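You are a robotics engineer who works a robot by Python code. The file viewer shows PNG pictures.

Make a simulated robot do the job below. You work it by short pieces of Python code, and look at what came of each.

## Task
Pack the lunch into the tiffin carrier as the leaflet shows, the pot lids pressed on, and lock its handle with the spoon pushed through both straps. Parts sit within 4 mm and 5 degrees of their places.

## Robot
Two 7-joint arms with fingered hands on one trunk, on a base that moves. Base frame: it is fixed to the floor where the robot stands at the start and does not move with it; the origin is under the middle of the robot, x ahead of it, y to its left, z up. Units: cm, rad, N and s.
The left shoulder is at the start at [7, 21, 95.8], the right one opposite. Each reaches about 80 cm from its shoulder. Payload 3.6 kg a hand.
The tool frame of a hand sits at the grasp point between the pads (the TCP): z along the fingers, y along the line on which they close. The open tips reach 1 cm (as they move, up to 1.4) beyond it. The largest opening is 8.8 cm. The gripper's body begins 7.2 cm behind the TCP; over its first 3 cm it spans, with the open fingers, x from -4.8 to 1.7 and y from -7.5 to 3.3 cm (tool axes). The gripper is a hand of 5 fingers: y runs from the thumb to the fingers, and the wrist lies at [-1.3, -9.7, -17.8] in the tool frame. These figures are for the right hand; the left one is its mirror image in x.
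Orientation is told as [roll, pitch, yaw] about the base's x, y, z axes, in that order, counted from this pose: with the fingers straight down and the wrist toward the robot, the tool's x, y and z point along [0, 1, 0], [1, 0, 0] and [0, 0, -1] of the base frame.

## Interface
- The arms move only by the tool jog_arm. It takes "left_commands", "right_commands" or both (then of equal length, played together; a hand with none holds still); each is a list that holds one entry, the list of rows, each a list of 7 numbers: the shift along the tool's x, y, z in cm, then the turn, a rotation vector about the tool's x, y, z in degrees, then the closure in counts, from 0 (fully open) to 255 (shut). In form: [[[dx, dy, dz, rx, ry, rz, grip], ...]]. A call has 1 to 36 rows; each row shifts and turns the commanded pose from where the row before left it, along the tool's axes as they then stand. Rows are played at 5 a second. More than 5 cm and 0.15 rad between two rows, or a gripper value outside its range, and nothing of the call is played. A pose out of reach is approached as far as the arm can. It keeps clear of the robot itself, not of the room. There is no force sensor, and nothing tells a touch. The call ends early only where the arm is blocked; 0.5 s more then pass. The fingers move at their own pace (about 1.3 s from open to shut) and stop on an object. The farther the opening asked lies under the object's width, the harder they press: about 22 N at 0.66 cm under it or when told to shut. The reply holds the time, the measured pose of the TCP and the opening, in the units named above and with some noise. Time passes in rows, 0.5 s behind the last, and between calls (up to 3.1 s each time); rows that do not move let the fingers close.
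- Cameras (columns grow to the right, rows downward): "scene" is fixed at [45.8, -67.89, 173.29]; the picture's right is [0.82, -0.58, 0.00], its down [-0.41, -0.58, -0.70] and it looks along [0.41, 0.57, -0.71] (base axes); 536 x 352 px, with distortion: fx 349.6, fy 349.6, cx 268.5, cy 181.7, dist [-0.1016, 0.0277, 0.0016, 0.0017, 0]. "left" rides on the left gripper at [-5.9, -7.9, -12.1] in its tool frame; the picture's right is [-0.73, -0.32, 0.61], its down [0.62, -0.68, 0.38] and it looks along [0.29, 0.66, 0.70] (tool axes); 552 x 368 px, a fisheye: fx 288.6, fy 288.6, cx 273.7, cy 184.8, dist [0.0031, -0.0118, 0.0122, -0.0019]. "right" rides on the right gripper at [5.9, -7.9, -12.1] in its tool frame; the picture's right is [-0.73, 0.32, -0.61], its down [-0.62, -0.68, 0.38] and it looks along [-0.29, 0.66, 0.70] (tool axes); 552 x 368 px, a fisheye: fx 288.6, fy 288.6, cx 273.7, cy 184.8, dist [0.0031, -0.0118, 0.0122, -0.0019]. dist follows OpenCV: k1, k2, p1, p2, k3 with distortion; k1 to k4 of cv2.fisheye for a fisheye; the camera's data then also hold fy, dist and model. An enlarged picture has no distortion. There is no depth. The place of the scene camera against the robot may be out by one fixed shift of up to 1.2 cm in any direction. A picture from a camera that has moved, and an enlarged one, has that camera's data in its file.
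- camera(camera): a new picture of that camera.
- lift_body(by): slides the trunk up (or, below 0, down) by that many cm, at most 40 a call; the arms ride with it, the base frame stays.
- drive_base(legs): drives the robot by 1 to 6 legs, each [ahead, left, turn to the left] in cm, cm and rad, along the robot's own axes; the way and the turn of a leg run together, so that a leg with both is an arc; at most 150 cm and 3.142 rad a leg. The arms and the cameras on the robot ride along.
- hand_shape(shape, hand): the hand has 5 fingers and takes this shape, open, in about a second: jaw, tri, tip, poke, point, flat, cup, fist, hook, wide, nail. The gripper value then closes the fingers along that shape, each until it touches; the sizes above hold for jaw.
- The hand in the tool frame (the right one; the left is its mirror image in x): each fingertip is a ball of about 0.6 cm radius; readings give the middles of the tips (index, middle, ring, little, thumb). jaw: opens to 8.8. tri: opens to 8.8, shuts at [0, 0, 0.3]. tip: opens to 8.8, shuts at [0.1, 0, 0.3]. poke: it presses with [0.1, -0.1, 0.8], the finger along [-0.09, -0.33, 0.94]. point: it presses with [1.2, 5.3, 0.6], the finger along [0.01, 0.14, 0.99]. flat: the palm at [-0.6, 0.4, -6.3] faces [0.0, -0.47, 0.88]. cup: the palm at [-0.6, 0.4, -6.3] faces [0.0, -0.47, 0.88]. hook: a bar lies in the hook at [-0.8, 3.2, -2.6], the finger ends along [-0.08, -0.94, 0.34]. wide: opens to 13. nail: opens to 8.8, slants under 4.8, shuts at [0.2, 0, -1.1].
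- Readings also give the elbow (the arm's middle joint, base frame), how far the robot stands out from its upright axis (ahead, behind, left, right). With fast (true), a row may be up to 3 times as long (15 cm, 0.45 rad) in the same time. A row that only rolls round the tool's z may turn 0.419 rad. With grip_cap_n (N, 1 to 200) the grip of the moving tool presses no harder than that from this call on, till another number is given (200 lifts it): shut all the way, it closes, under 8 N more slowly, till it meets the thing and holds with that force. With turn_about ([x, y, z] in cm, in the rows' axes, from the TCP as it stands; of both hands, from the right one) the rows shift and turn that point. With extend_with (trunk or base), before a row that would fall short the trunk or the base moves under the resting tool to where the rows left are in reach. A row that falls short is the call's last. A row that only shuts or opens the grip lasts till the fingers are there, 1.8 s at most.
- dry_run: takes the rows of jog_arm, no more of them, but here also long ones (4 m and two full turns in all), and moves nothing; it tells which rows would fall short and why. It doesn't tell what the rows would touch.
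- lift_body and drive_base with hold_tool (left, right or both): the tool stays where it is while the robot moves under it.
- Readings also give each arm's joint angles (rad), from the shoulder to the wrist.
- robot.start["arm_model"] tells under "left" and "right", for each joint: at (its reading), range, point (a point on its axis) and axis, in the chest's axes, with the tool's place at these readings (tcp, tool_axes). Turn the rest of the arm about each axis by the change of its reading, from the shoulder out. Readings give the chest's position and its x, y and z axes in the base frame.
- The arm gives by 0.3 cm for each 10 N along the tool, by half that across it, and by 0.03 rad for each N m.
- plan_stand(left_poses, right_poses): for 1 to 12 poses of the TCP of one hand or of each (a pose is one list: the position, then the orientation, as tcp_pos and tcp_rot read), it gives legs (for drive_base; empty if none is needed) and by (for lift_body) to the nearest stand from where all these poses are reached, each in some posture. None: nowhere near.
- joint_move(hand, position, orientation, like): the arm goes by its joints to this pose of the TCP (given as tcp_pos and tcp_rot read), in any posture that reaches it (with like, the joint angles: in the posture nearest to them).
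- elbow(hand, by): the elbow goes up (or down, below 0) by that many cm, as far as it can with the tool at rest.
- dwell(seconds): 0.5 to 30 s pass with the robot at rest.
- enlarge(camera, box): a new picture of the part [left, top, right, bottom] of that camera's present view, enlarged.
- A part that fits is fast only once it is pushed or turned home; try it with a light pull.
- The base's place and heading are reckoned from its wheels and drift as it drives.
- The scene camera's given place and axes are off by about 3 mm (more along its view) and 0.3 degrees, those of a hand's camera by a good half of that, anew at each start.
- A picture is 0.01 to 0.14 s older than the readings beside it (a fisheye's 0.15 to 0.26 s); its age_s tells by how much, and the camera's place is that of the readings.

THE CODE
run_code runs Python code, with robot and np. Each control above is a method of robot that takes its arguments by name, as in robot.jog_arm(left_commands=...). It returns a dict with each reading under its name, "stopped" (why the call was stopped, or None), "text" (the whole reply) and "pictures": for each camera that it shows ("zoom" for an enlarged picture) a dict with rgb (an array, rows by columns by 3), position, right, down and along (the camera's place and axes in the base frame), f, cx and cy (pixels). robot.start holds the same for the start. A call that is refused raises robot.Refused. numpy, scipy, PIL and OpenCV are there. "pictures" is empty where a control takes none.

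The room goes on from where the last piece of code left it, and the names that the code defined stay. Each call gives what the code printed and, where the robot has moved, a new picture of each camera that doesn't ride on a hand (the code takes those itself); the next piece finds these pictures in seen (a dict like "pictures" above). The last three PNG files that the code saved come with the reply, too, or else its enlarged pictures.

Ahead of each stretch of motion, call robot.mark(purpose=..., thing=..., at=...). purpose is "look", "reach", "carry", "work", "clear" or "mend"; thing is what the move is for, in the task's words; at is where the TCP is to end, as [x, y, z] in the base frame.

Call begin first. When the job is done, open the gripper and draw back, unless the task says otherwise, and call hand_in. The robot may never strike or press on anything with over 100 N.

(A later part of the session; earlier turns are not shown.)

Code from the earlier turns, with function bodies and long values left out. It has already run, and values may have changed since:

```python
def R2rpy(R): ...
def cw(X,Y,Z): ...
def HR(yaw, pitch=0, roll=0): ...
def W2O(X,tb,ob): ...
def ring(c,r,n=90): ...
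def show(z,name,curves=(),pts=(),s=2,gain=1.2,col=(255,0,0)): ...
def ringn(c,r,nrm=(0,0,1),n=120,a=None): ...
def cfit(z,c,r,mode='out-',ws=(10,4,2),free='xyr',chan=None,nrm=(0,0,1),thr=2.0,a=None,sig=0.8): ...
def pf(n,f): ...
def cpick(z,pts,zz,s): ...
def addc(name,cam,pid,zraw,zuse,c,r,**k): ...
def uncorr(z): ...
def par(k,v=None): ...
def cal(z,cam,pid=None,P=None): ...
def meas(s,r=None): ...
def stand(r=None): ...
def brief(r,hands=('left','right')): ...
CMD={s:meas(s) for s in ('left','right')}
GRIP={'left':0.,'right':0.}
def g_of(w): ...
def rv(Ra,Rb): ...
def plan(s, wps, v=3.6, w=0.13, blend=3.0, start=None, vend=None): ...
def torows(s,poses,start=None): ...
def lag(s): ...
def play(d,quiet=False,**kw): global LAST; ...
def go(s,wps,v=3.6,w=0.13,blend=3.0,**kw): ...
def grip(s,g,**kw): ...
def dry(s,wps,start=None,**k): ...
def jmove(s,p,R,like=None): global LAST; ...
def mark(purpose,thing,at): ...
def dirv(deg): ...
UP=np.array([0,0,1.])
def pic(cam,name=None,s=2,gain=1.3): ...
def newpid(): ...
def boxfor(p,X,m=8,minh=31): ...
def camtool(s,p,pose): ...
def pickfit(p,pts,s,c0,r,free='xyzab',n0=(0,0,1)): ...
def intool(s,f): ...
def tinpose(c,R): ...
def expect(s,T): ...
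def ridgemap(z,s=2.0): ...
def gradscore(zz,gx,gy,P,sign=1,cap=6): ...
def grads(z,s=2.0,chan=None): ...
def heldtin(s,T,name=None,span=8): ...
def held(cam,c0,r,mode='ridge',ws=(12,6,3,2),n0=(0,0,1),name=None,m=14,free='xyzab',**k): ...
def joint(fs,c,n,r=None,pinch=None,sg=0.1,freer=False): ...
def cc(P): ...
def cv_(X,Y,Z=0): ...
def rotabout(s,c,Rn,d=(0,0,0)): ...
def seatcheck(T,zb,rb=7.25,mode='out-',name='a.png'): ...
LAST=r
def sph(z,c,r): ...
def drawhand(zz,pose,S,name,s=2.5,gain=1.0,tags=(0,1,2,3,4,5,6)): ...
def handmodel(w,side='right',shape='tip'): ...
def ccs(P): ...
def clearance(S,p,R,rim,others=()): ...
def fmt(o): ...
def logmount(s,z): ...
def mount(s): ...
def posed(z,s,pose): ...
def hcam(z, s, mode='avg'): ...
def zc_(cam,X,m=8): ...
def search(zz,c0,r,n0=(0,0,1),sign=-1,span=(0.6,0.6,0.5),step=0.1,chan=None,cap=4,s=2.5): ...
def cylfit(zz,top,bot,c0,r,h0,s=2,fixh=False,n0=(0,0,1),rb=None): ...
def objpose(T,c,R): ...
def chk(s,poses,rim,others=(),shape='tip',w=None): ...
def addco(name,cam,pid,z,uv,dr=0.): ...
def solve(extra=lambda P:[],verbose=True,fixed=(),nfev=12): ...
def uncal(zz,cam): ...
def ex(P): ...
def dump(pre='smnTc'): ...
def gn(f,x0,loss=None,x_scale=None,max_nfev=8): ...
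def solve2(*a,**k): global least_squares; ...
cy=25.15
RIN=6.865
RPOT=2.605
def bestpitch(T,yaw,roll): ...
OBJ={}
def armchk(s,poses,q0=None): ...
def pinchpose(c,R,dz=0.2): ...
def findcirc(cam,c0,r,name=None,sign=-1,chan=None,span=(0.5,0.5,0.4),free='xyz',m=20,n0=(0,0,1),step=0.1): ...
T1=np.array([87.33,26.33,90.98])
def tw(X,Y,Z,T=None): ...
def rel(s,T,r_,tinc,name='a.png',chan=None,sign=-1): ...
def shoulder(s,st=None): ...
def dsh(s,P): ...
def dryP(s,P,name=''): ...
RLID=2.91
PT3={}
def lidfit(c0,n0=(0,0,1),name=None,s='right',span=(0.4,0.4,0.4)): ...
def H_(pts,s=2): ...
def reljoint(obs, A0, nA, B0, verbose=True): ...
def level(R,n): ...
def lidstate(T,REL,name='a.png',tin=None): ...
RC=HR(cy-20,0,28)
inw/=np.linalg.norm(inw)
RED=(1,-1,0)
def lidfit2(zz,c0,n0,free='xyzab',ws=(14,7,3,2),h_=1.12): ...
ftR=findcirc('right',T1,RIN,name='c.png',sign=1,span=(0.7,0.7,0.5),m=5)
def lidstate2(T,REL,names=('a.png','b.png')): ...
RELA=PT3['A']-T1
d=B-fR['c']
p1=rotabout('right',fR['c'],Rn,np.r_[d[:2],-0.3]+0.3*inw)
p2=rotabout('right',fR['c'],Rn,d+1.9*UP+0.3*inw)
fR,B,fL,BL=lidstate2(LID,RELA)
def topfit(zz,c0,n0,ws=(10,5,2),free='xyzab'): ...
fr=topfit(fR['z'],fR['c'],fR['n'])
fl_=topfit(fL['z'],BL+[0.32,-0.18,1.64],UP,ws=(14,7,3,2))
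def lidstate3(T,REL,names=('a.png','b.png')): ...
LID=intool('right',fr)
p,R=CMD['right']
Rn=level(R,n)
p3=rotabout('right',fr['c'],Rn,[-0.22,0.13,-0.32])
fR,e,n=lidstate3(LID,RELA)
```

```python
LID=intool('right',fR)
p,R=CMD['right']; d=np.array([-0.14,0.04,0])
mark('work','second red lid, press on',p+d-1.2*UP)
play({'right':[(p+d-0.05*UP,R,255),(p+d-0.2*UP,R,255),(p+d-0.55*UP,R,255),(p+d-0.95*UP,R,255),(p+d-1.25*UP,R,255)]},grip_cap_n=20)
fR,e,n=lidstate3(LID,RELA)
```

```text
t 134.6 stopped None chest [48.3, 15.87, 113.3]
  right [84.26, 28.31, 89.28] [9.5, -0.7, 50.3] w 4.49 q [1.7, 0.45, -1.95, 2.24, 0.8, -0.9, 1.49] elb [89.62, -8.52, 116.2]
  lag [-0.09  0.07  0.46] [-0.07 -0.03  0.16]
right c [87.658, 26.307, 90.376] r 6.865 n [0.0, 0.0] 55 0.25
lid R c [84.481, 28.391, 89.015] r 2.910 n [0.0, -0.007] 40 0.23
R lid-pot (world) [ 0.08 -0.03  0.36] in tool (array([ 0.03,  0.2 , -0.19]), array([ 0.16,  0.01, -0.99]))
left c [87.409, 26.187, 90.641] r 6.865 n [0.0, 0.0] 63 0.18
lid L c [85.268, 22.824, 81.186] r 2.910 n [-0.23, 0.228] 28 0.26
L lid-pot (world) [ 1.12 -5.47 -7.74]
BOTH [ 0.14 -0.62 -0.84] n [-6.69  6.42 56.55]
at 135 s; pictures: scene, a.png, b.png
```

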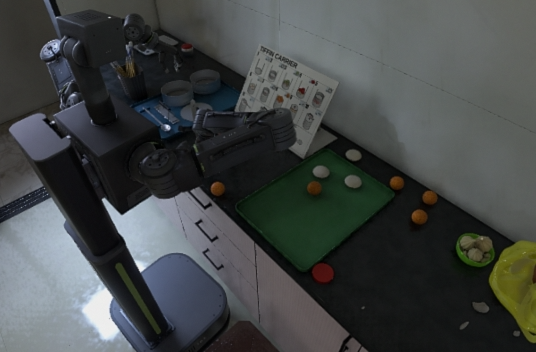

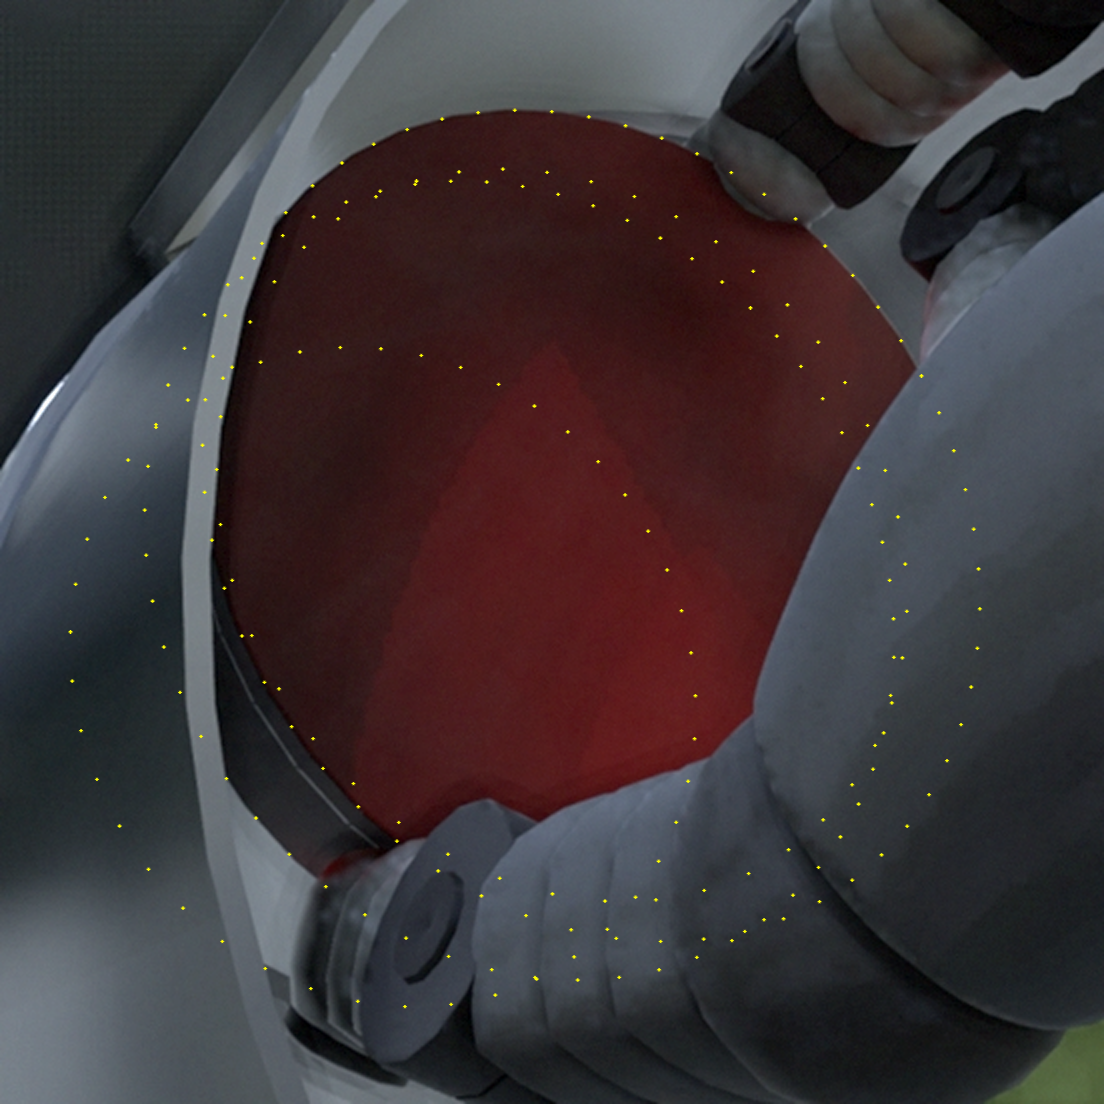

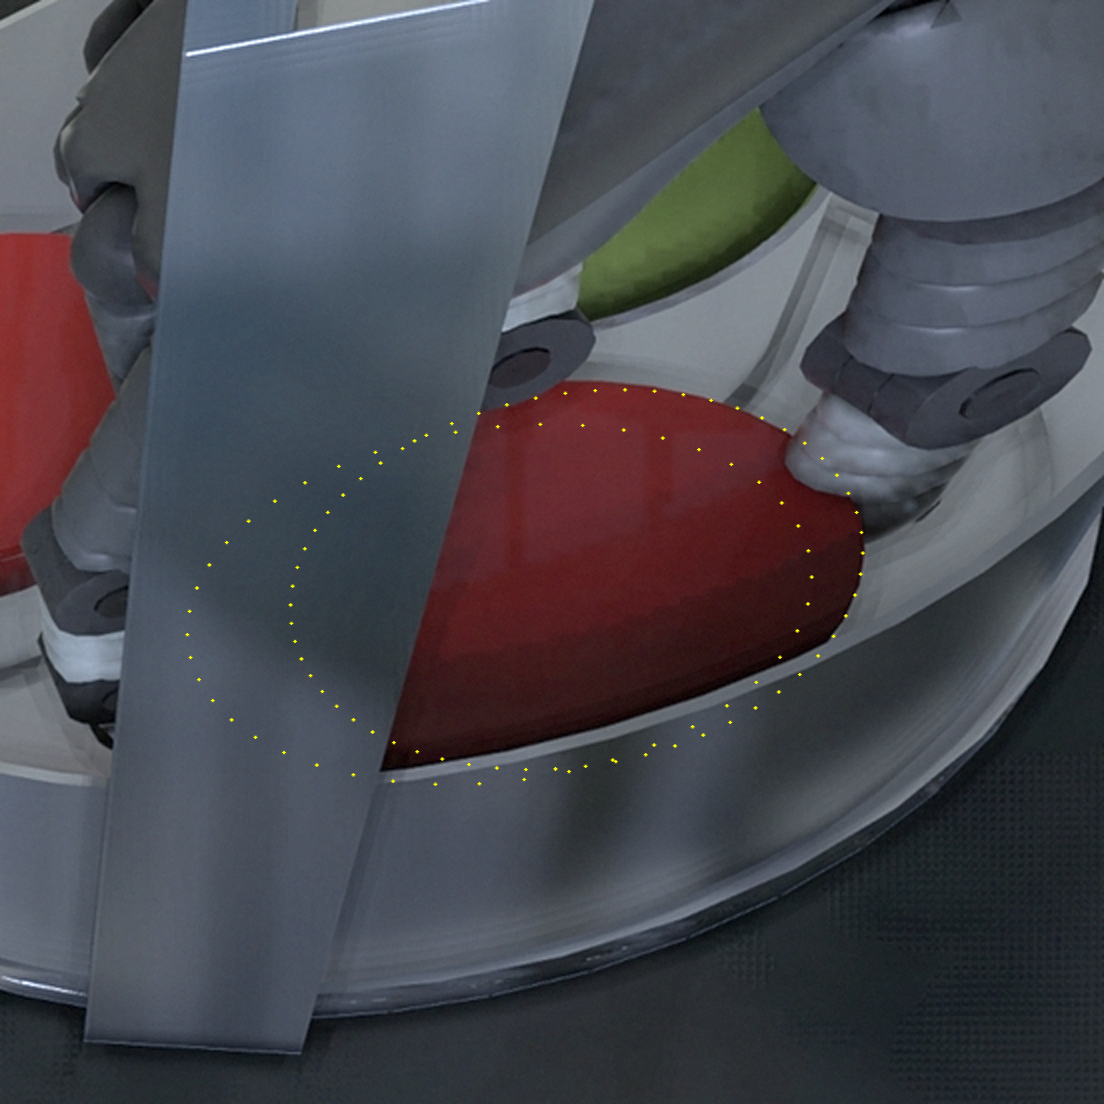

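```python
p,R=CMD['right']; pA_seat=p+0.3*UP
play({'right':[(p-0.2*UP,R,255),(p-0.42*UP,R,255)]})
c0,n0=expect('right',LID)
ft=findcirc('right',T1,RIN,sign=1,span=(0.7,0.7,0.9),m=5); B=ft['c']+RELA
z,zR=zc_('right',np.r_[ring(B,3),ring(c0,3)],12); fR=topfit(zR,B+[0.08,-0.03,0.33],UP,ws=(10,5,2)); pf('lid',fR); print(fR['c']-B, intool('right',fR))
show(zR,'a.png',[ringn(fR['c'],RLID,fR['n'])[::2],ringn(fR['c']-1.12*fR['n'],RLID,fR['n'])[::2],ring(B-3.15*UP,RPOT)[::2]],gain=1.8,col=(255,255,0))
```

```text
t 135.4 stopped None chest [48.26, 15.87, 113.3]
  right [84.41, 28.34, 89.07] [9.5, -0.8, 50.4] w 4.47 q [1.7, 0.45, -1.95, 2.24, 0.79, -0.9, 1.49] elb [89.55, -8.63, 115.61]
  lag [0.06 0.1  0.67] [-0.02 -0.07  0.27]
right c [87.598, 26.276, 90.119] r 6.865 n [0.0, 0.0] 54 0.20
lid c [84.44, 28.39, 88.703] r 2.910 n [-0.004, -0.007] 47 0.18
[0.1 0.  0.3] (array([ 0.08,  0.17, -0.29]), array([ 0.17,  0.01, -0.99]))
at 135 s; pictures: scene, a.png
```

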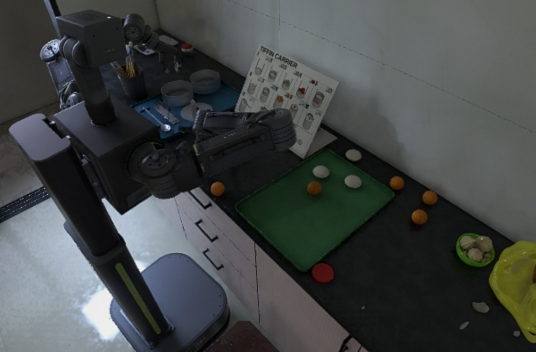

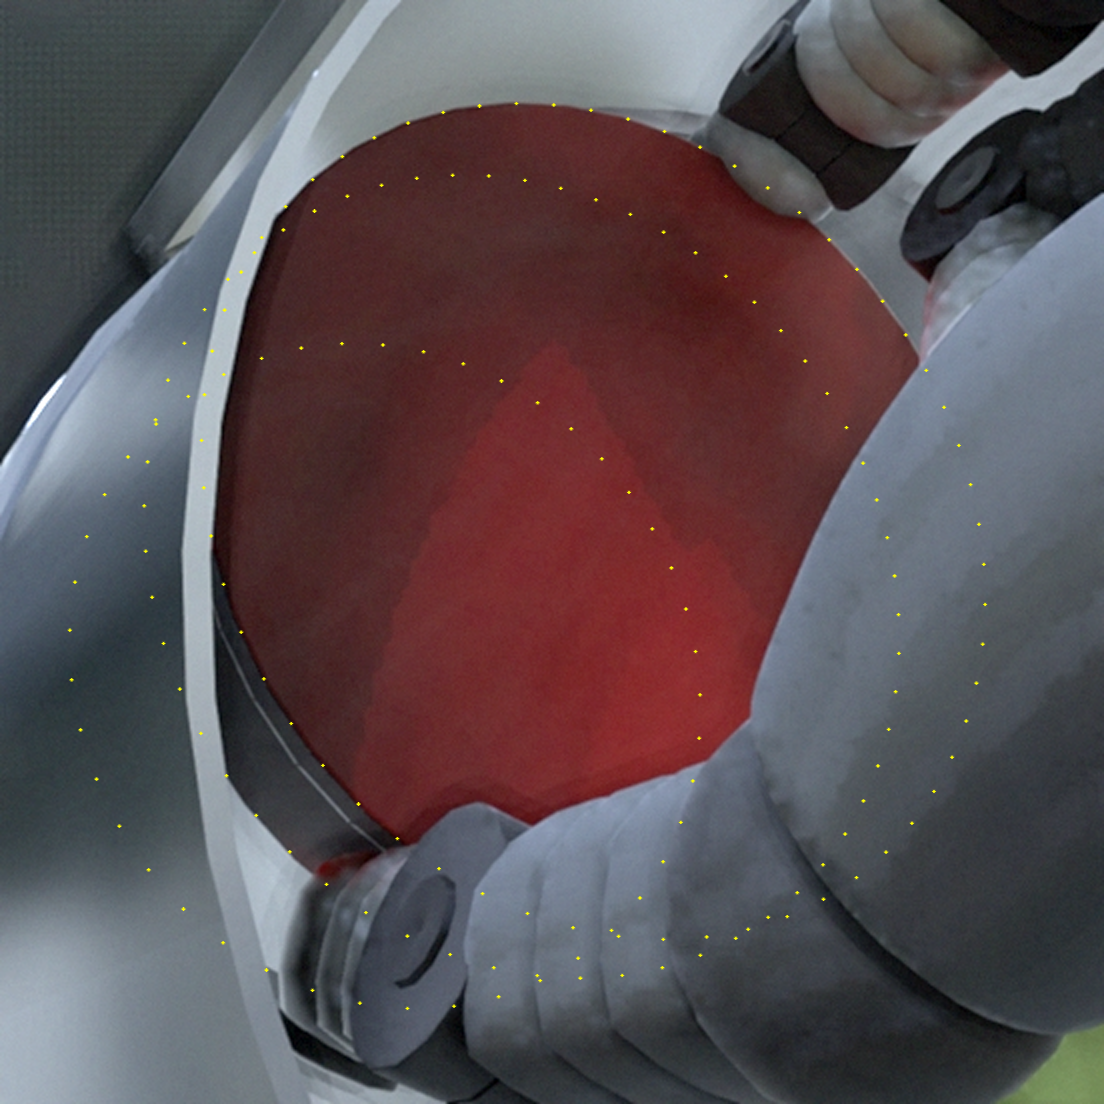

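```python
p,R=CMD['right']; p=p+0.65*UP
Rk=HR(6,0,28); L3=OBJ['lid3']+[0.2,0.25,0]; pk=pinchpose(L3-0.31*UP,Rk,0.28)
wps=[(p+2.5*UP+0.1*inw,R,None,2.0),(np.r_[p[:2],110.]+0.8*inw,R),(cw(12,0,111.5),HR(cy+10,0,0)),(np.array([103,-8,105.]),HR(22,0,10),g_of(7.0)),(np.array([93,-30,99.]),HR(8,0,24)),(pk+5*UP,Rk)]
g0=GRIP['right']; GRIP['right']=g_of(6.4)
P=plan('right',wps,blend=[2,4,6,8,4],start=(p,R)); GRIP['right']=g0
print(len(P)); ok=dryP('right',P); dsh('right',P)
for q in P[:12]: print(cc(q[0]), fmt(clearance(handmodel(6.4),q[0],q[1],T1[2])))
if ok:
    mark('clear','second red lid',np.r_[p[:2],110])
    play({'right':[(p,R,255),(p,R,g_of(6.4))]},grip_cap_n=12)
    print(LAST['right_grip_width'])
```

```text
30
dry  every row is in reach
wrist-shoulder 30.8..34.5
[-3.06 -1.68 90.14] strap 1.95(0) wall 0.85(2)
[-2.98 -1.63 92.45] strap 2.04(0) wall 1.40(2)
[-2.87 -1.56 95.81] strap 2.16(0) wall 4.23(2)
[-2.76 -1.49 99.29] strap 2.29(0) wall 7.60(2)
[ -2.65  -1.42 102.77] strap 2.42(0) wall 11.03(2)
[ -2.52  -1.35 106.26] strap 2.65(0) wall 14.49(2)
[ -1.18  -1.18 109.36] strap 5.12(0) wall 17.61(2)
[  2.05  -0.88 110.46] strap 6.13(2) wall 18.64(2)
[  5.5   -0.58 110.82] strap 5.10(2) wall 18.98(2)
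[  8.97  -0.3  111.06] strap 4.87(0) wall 19.27(0)
[ 12.45  -0.13 110.94] strap 6.22(0) wall 19.78(0)
[ 15.9   -0.05 110.45] strap 8.63(0) wall 20.52(0)
t 137.2 stopped None chest [48.32, 15.97, 113.26]
  right [84.26, 28.45, 88.96] [9.5, -0.6, 50.4] w 6.48 q [1.7, 0.45, -1.95, 2.24, 0.79, -0.91, 1.5] elb [89.59, -8.36, 115.84]
  lag [-0.09  0.21 -0.09] [-0.2   0.08  0.21]
6.48
at 137 s; pictures: scene
```

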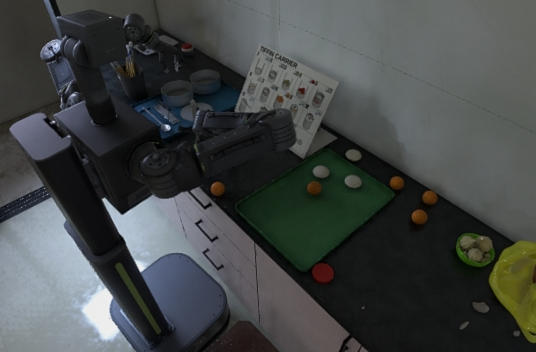

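```python
mark('reach','third red lid',pk)
play({'right':plan('right',wps,blend=[2,4,6,8,4])})
f3=lidfit(L3,name='a.png',span=(0.6,0.6,0.5))
z,zl=zc_('left',ring(T1-1.5*UP,7.2),4); show(zl,'b.png',gain=1.5,col=(255,255,0))
```

```text
t 144.4 stopped None chest [48.23, 15.69, 113.63]
  right [85.16, -35.7, 91.17] [-27.9, 0.2, 6.1] w 6.97 q [1.77, 2.34, -1.87, 2.26, 0.85, -0.92, 0.05] elb [45.76, -30.82, 108.84]
  lag [-0.15  0.1  -0.04] [0.07 0.24 0.07]
lid top c [85.502, -36.134, 86.047] r 2.910 n [-0.003, 0.003] 111 0.19
lid cyl h=1.12 c [85.501, -36.136, 86.047] r 2.910 n [-0.003, 0.002] 136 0.48
at 144 s; pictures: scene, a.png, b.png
```

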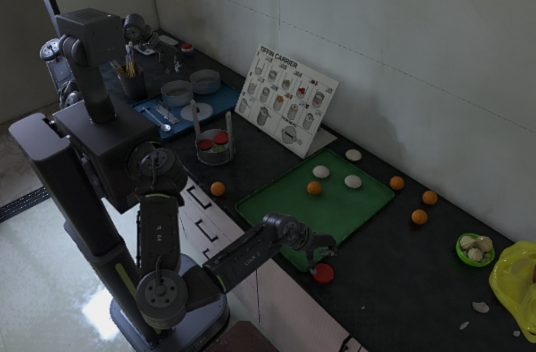

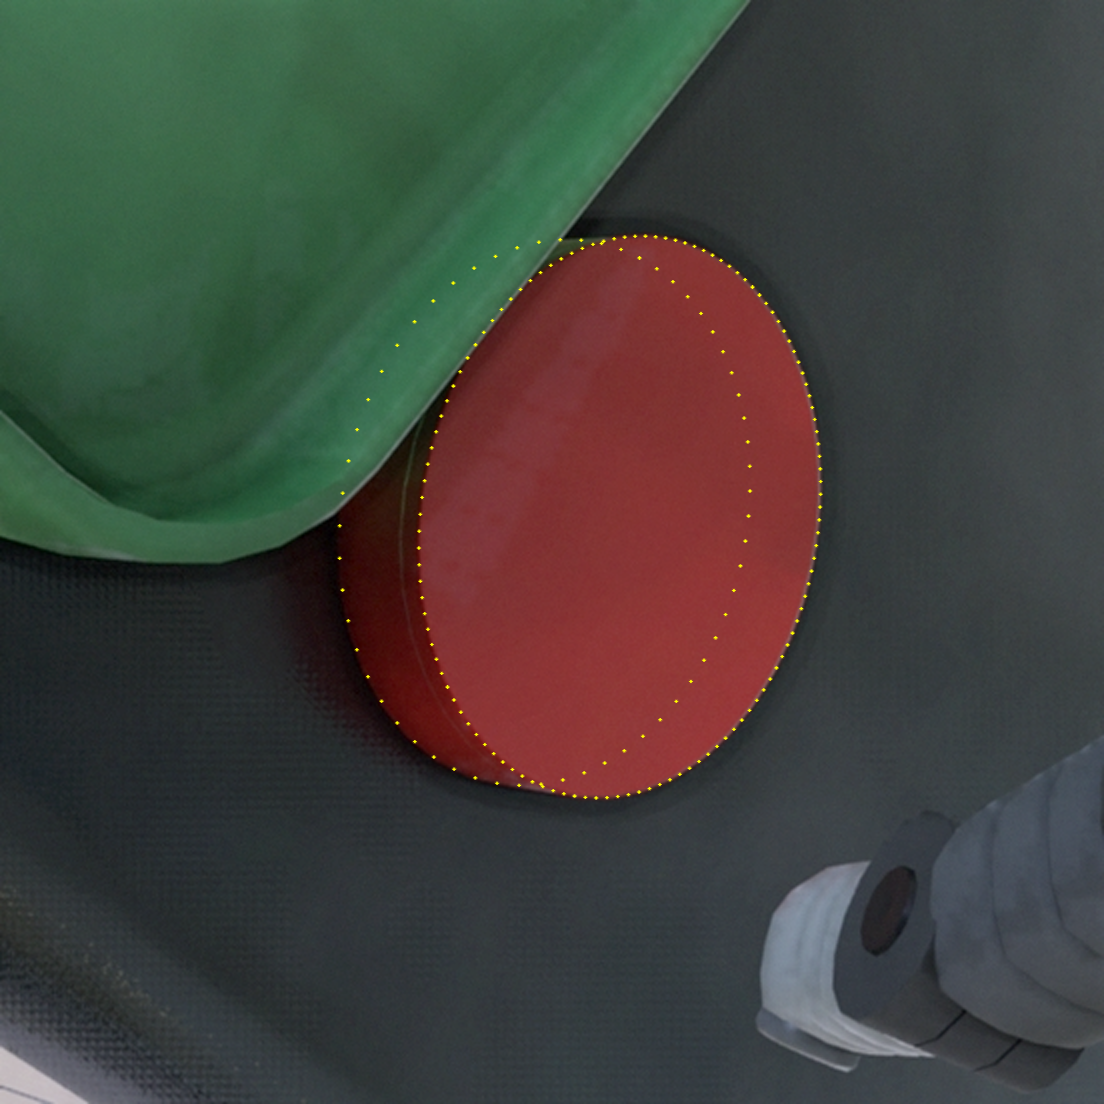

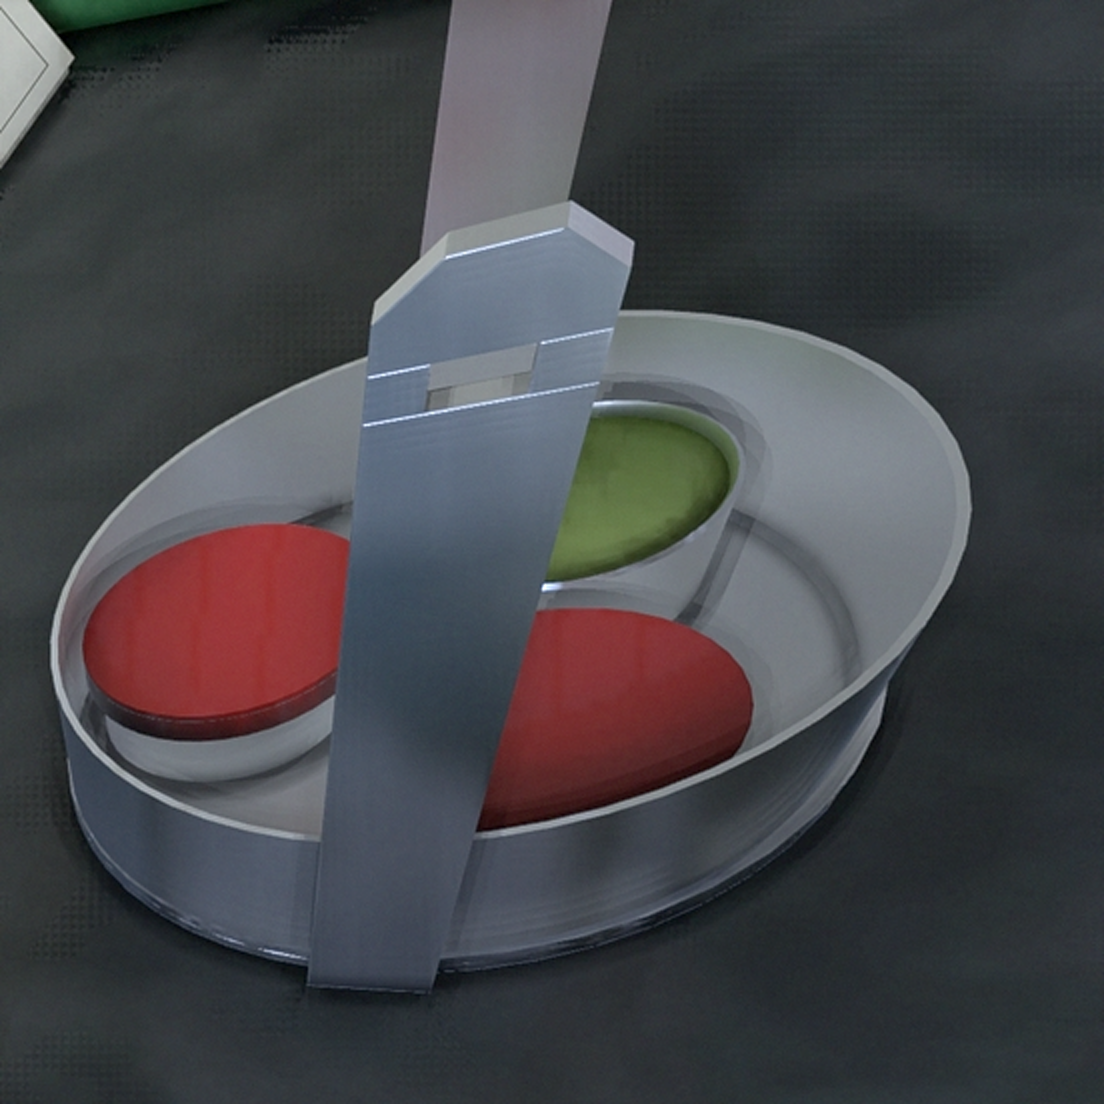

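```python
L3=f3['c']
pk=pinchpose(L3-0.31*UP,Rk,0.28)
mark('reach','third red lid',pk)
go('right',[(pk+2*UP,Rk),(pk,Rk,None,1.2)],v=2.5,blend=1)
f=lidfit(L3,name='a.png',span=(0.3,0.3,0.4))
print(intool('right',f), LAST['right_fingertips'], 'want TCP shift', pinchpose(f['c']-0.33*UP,Rk,0.33)-pk)
```

```text
t 145.7 stopped None chest [48.23, 15.68, 113.58]
  right [85.22, -35.85, 85.99] [-27.9, 0.2, 6.1] w 6.97 q [1.83, 2.33, -2.06, 2.19, 0.69, -0.82, 0.11] elb [46.32, -30.55, 107.5]
  lag [-0.27  0.15  0.01] [0.07 0.24 0.07]
lid top c [85.674, -36.162, 85.696] r 2.910 n [-0.003, 0.002] 73 0.16
lid cyl h=1.13 c [85.663, -36.155, 85.704] r 2.910 n [-0.003, 0.002] 94 0.18
(array([-0.02,  0.16,  0.33]), array([-0.47, -0.  , -0.88])) [[-0.03, 4.08, 0.34], [-0.71, -0.32, -4.01], [-2.06, -0.61, -4.62], [-3.01, -0.65, -5.23], [0.0, -4.3, 0.18]] want TCP shift [ 0.16  0.   -0.32]
at 146 s; pictures: scene, a.png
```

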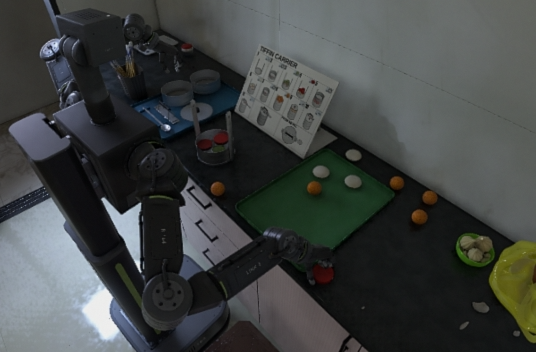

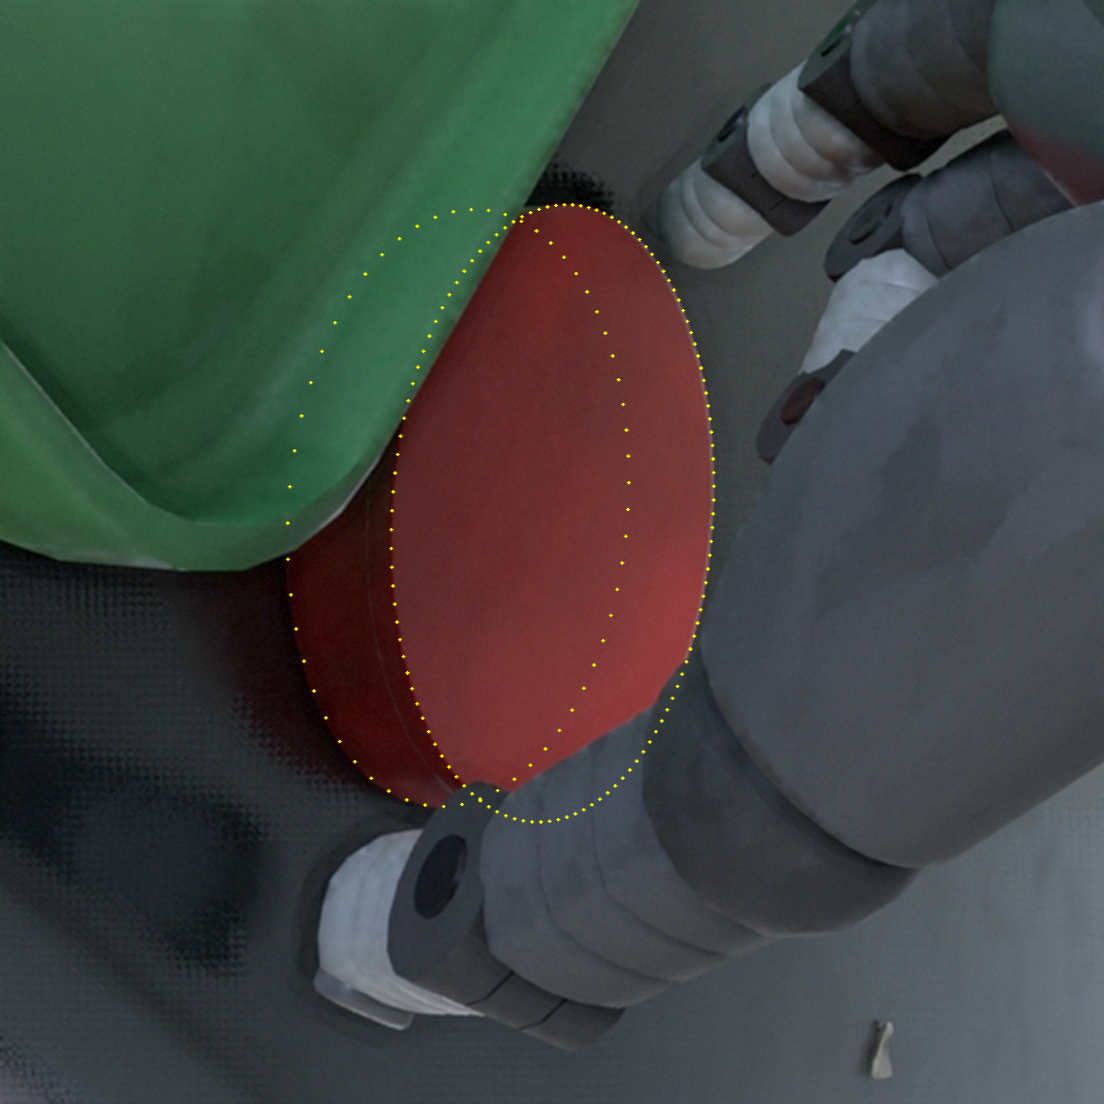

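```python
p,R=CMD['right']
pk=p+np.array([0.08,0,-0.24])
play({'right':[(pk,R,GRIP['right']),(pk,R,GRIP['right']),(pk,R,255)]},grip_cap_n=12)
f=lidfit(pk+R@[0,0.1,0.08],span=(0.3,0.3,0.3)); T=intool('right',f); print(T)
mark('carry','third red lid',PT3['C']+0.3*UP)
go('right',[(pk+4*UP+[0,-0.3,0],Rk)],v=2.0)
c0,n0=expect('right',T); f=lidfit(c0,n0,name='a.png',span=(0.3,0.3,0.3)); LID=intool('right',f); print(LID,LAST['right_fingertips'])
RC2=level(RC,RC@LID[1])
inw=(T1-PT3['C'])*[1,1,0]; inw/=np.linalg.norm(inw)
hov=objpose(LID,PT3['C']+3.3*UP+0.3*inw,RC2); off=cv_(-0.9,-0.3)
wps=[(np.array([93,-30,98.]),HR(8,0,28)),(np.array([104,-8,105.]),HR(12,0,28)),(cw(12,0,111.5),RC2),(np.r_[hov[:2],111.5]+off,RC2),(hov+3*UP+0.6*off,RC2),(hov,RC2,None,2)]
P=plan('right',wps,blend=[5,8,5,3,2]); print(len(P)); dryP('right',P); dsh('right',P)
for q in P[14:]: print(cc(q[0]), fmt(clearance(handmodel(5.0),q[0],q[1],T1[2])))
```

```text
t 147.0 stopped None chest [48.2, 15.73, 113.58]
  right [85.39, -35.81, 85.84] [-28.0, 0.0, 6.2] w 5.58 q [1.83, 2.33, -2.07, 2.19, 0.68, -0.81, 0.12] elb [46.03, -30.84, 107.01]
  lag [-0.18  0.19  0.1 ] [-0.02 -0.    0.25]
lid top c [85.705, -36.221, 85.927] r 2.910 n [-0.002, 0.003] 56 0.14
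lid cyl h=1.13 c [85.699, -36.216, 85.931] r 2.910 n [-0.001, 0.003] 72 0.14
(array([-0.29,  0.11, -0.06]), array([-0.47, -0.  , -0.88]))
t 149.0 stopped None chest [48.3, 15.76, 113.89]
  right [85.55, -36.18, 89.76] [-27.9, 0.2, 6.1] w 5.09 q [1.8, 2.33, -1.93, 2.22, 0.81, -0.88, 0.05] elb [46.21, -30.93, 108.6]
  lag [-0.02  0.12  0.02] [0.08 0.18 0.13]
lid top c [85.685, -36.367, 89.75] r 2.910 n [-0.094, 0.041] 24 0.29
lid cyl h=0.76 c [85.677, -36.364, 89.767] r 2.910 n [-0.091, 0.038] 27 0.26
(array([-0.07,  0.1 ,  0.01]), array([-0.43, -0.09, -0.9 ])) [[-0.08, 3.13, 0.34], [-0.71, -0.24, -4.88], [-2.06, -0.54, -5.32], [-3.12, -0.48, -5.96], [-0.12, -3.14, 0.25]]
28
dry  right hand would fall short: row 17, 18, 19, 20, 21, 22 (row 17: joint 2, 6 at its end (1 is at the shoulder); short by 3.4 cm and 0.017 rad; another posture of the arm reaches the last pose; with extend_with the robot looks for a place from which the rows are in reach)
wrist-shoulder 30.2..39.9
[ 25.49   0.35 108.14] strap 10.78(6) wall 24.06(2)
[ 22.01   0.26 109.  ] strap 11.03(6) wall 22.37(2)
[ 18.54   0.17 109.87] strap 10.05(2) wall 21.15(2)
[ 15.06   0.05 110.69] strap 7.69(2) wall 20.45(2)
[ 11.53  -0.25 111.25] strap 5.91(2) wall 20.03(0)
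[  8.    -0.75 111.49] strap 4.84(0) wall 19.52(0)
[  4.48  -1.39 111.5 ] strap 4.82(0) wall 19.42(0)
[  1.78  -1.89 109.68] strap 4.87(0) wall 17.98(0)
[  1.71  -1.89 106.11] strap 3.81(0) wall 14.52(0)
[  1.8   -1.86 102.53] strap 1.69(1) wall 11.07(0)
[ 1.88 -1.83 98.95] strap 1.60(1) wall 7.64(2)
[ 2.   -1.79 95.62] strap 1.47(1) wall 4.50(2)
[ 2.33 -1.68 93.48] strap 1.15(1) wall 2.67(2)
[ 2.49 -1.63 92.55] strap 0.98(1) wall 2.03(2)
at 149 s; pictures: scene, a.png
```

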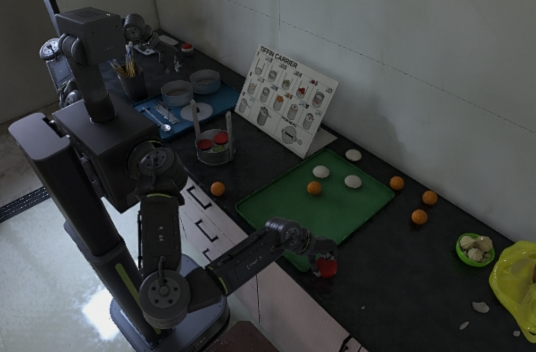

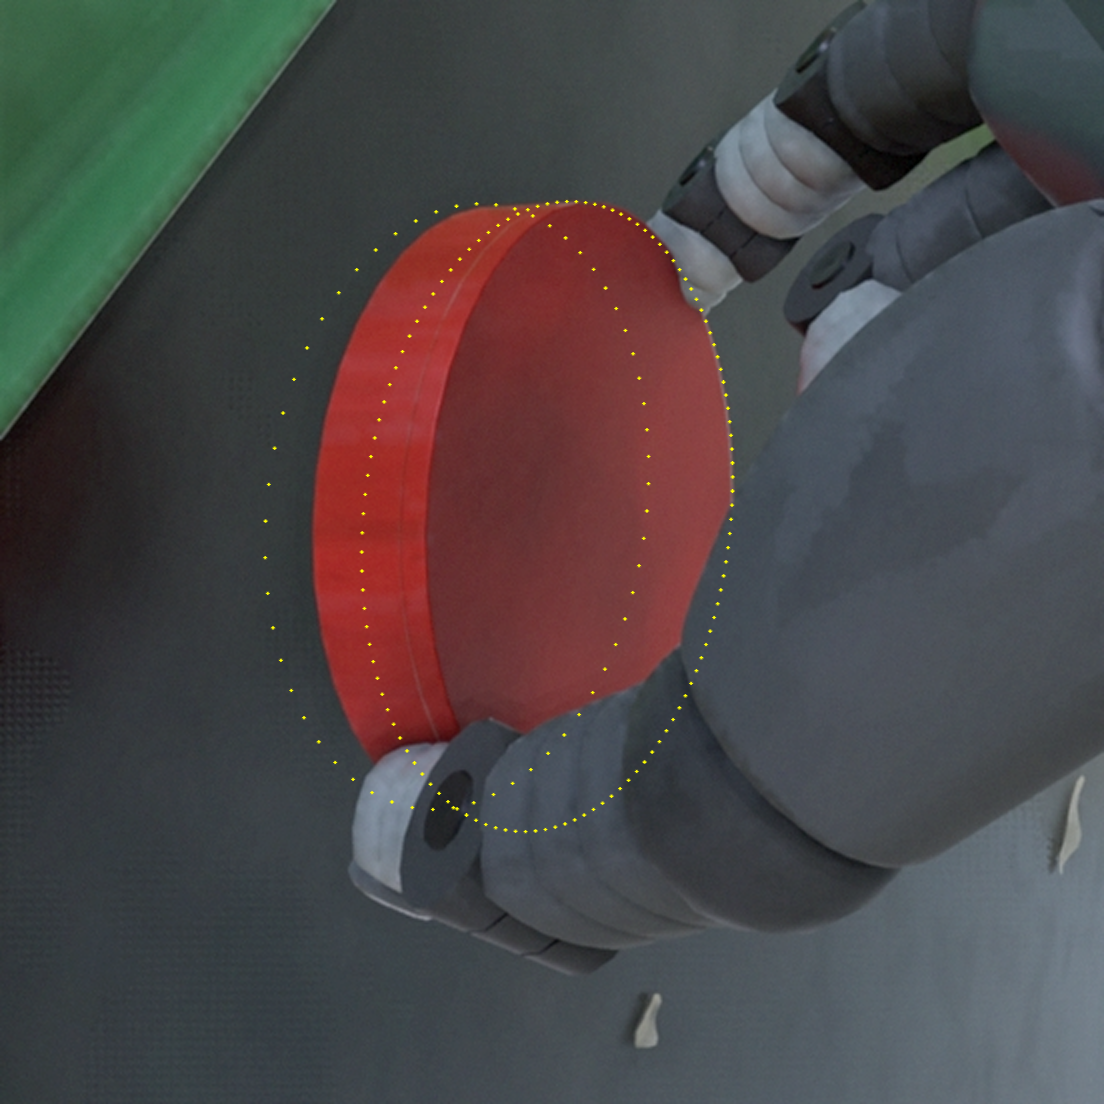

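```python
c0,n0=expect('right',T); f=lidfit2(f['z'],c0,n0,ws=(20,10,5,2)); pf('lid',f); LID=intool('right',f); print(LID,len(f['uv']),len(f['uvb']))
show(f['z'],'a.png',[ringn(f['c'],RLID,f['n'])[::2],ringn(f['c']-1.12*f['n'],RLID,f['n'])[::2]],gain=1.5,col=(255,255,0))
RC2=level(RC,RC@LID[1]); print(np.degrees(R2rpy(RC2)))
hov=objpose(LID,PT3['C']+3.3*UP+0.3*inw,RC2)
for via in ([(np.array([102,-28,99.]),HR(8,0,26)),(np.array([105,-8,103.]),HR(12,0,26))],[(np.array([102,-28,99.]),HR(12,0,15)),(np.array([106,-8,104.]),HR(18,0,12))],[(np.array([104,-28,99.]),HR(12,0,10)),(np.array([108,-8,104.]),HR(20,0,10))]):
    wps=via+[(cw(12,0,111.2),RC2),(np.r_[hov[:2],111.2]+off,RC2),(hov+3*UP+0.6*off,RC2),(hov,RC2,None,2)]
    P=plan('right',wps,blend=[5,8,5,3,2]); print(len(P))
    if dryP('right',P): break
for q in P[-12:]: print(cc(q[0]), fmt(clearance(handmodel(5.0),q[0],q[1],T1[2])))
```

```text
lid c [85.824, -36.488, 89.952] r 2.910 n [0.008, -0.001] 94 0.15
(array([-0.28,  0.24, -0.09]), array([-0.47,  0.01, -0.88])) 37 57
[-28.11  -0.47   5.15]
29
dry  every row is in reach
[ 18.48   0.39 109.19] strap 9.24(2) wall 20.34(2)
[ 15.04   0.16 110.21] strap 7.22(2) wall 19.75(2)
[ 11.54  -0.22 110.89] strap 5.38(2) wall 19.45(2)
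[  8.    -0.76 111.19] strap 4.85(0) wall 19.35(2)
[  4.47  -1.42 111.2 ] strap 4.81(0) wall 19.38(2)
[  1.65  -1.95 109.54] strap 5.05(0) wall 17.78(2)
[  1.54  -1.96 105.96] strap 3.96(0) wall 14.24(2)
[  1.62  -1.93 102.37] strap 2.18(1) wall 10.69(2)
[ 1.7  -1.91 98.78] strap 2.07(1) wall 7.19(2)
[ 1.83 -1.86 95.44] strap 1.84(4) wall 4.05(2)
[ 2.15 -1.76 93.28] strap 1.62(1) wall 2.30(2)
[ 2.32 -1.7  92.35] strap 1.46(1) wall 1.74(2)
at 149 s; pictures: scene, a.png
```

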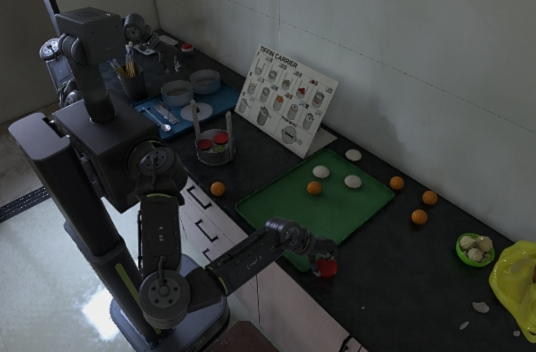

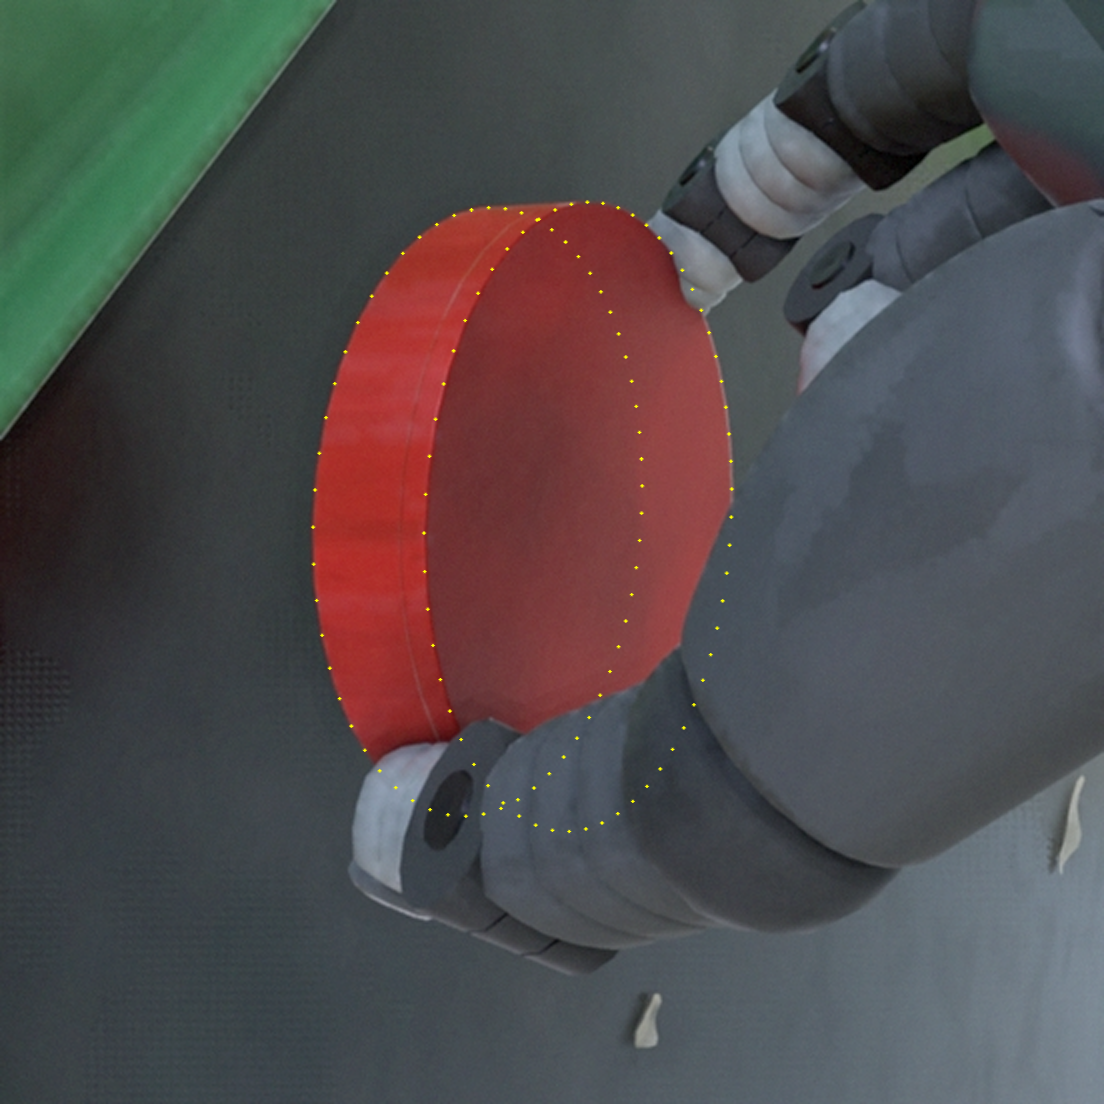

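```python
play({'right':P})
RELC=PT3['C']-T1
c0,n0=expect('right',LID)
ft=findcirc('right',T1,RIN,name='c.png',sign=1,span=(0.7,0.7,0.6),m=5); B=ft['c']+RELC
z,zR=zc_('right',np.r_[ring(B,3),ring(B-3*UP,3),ring(c0,3)],12); fR=lidfit2(zR,c0,n0); pf('lid',fR); print(fR['c']-B,len(fR['uv']),len(fR['uvb']))
show(zR,'a.png',[ringn(fR['c'],RLID,fR['n'])[::2],ringn(fR['c']-1.12*fR['n'],RLID,fR['n'])[::2],ring(B,RPOT)[::2],ring(B-3.15*UP,RPOT)[::2]],gain=1.5,col=(255,255,0))
ftL=findcirc('left',T1,RIN,sign=1,span=(0.5,0.5,0.4),m=5); BL=ftL['c']+RELC; c1=fR['c']+ftL['c']-ft['c']
z,zL=zc_('left',np.r_[ring(BL,3.3),ring(c1,3.3)],6); show(zL,'b.png',[ringn(c1,RLID,fR['n'])[::2],ring(BL,RPOT)[::2]],gain=1.5,col=(255,255,0))
```

```text
t 155.8 stopped None chest [48.21, 15.99, 113.78]
  right [86.61, 23.57, 92.04] [-27.9, -0.7, 5.3] w 4.83 q [2.18, -0.22, -2.19, 1.99, 1.54, -1.41, 2.0] elb [81.88, 10.4, 129.32]
  lag [-0.04  0.23 -0.31] [ 0.23 -0.25  0.18]
right c [87.781, 25.824, 91.196] r 6.865 n [0.0, 0.0] 59 0.36
lid c [86.92, 23.181, 92.607] r 2.910 n [0.018, -0.062] 98 0.23
[-0.4   0.83  3.13] 40 58
left c [87.368, 26.181, 90.715] r 6.865 n [0.0, 0.0] 68 0.21
at 156 s; pictures: scene, c.png, a.png, b.png
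```

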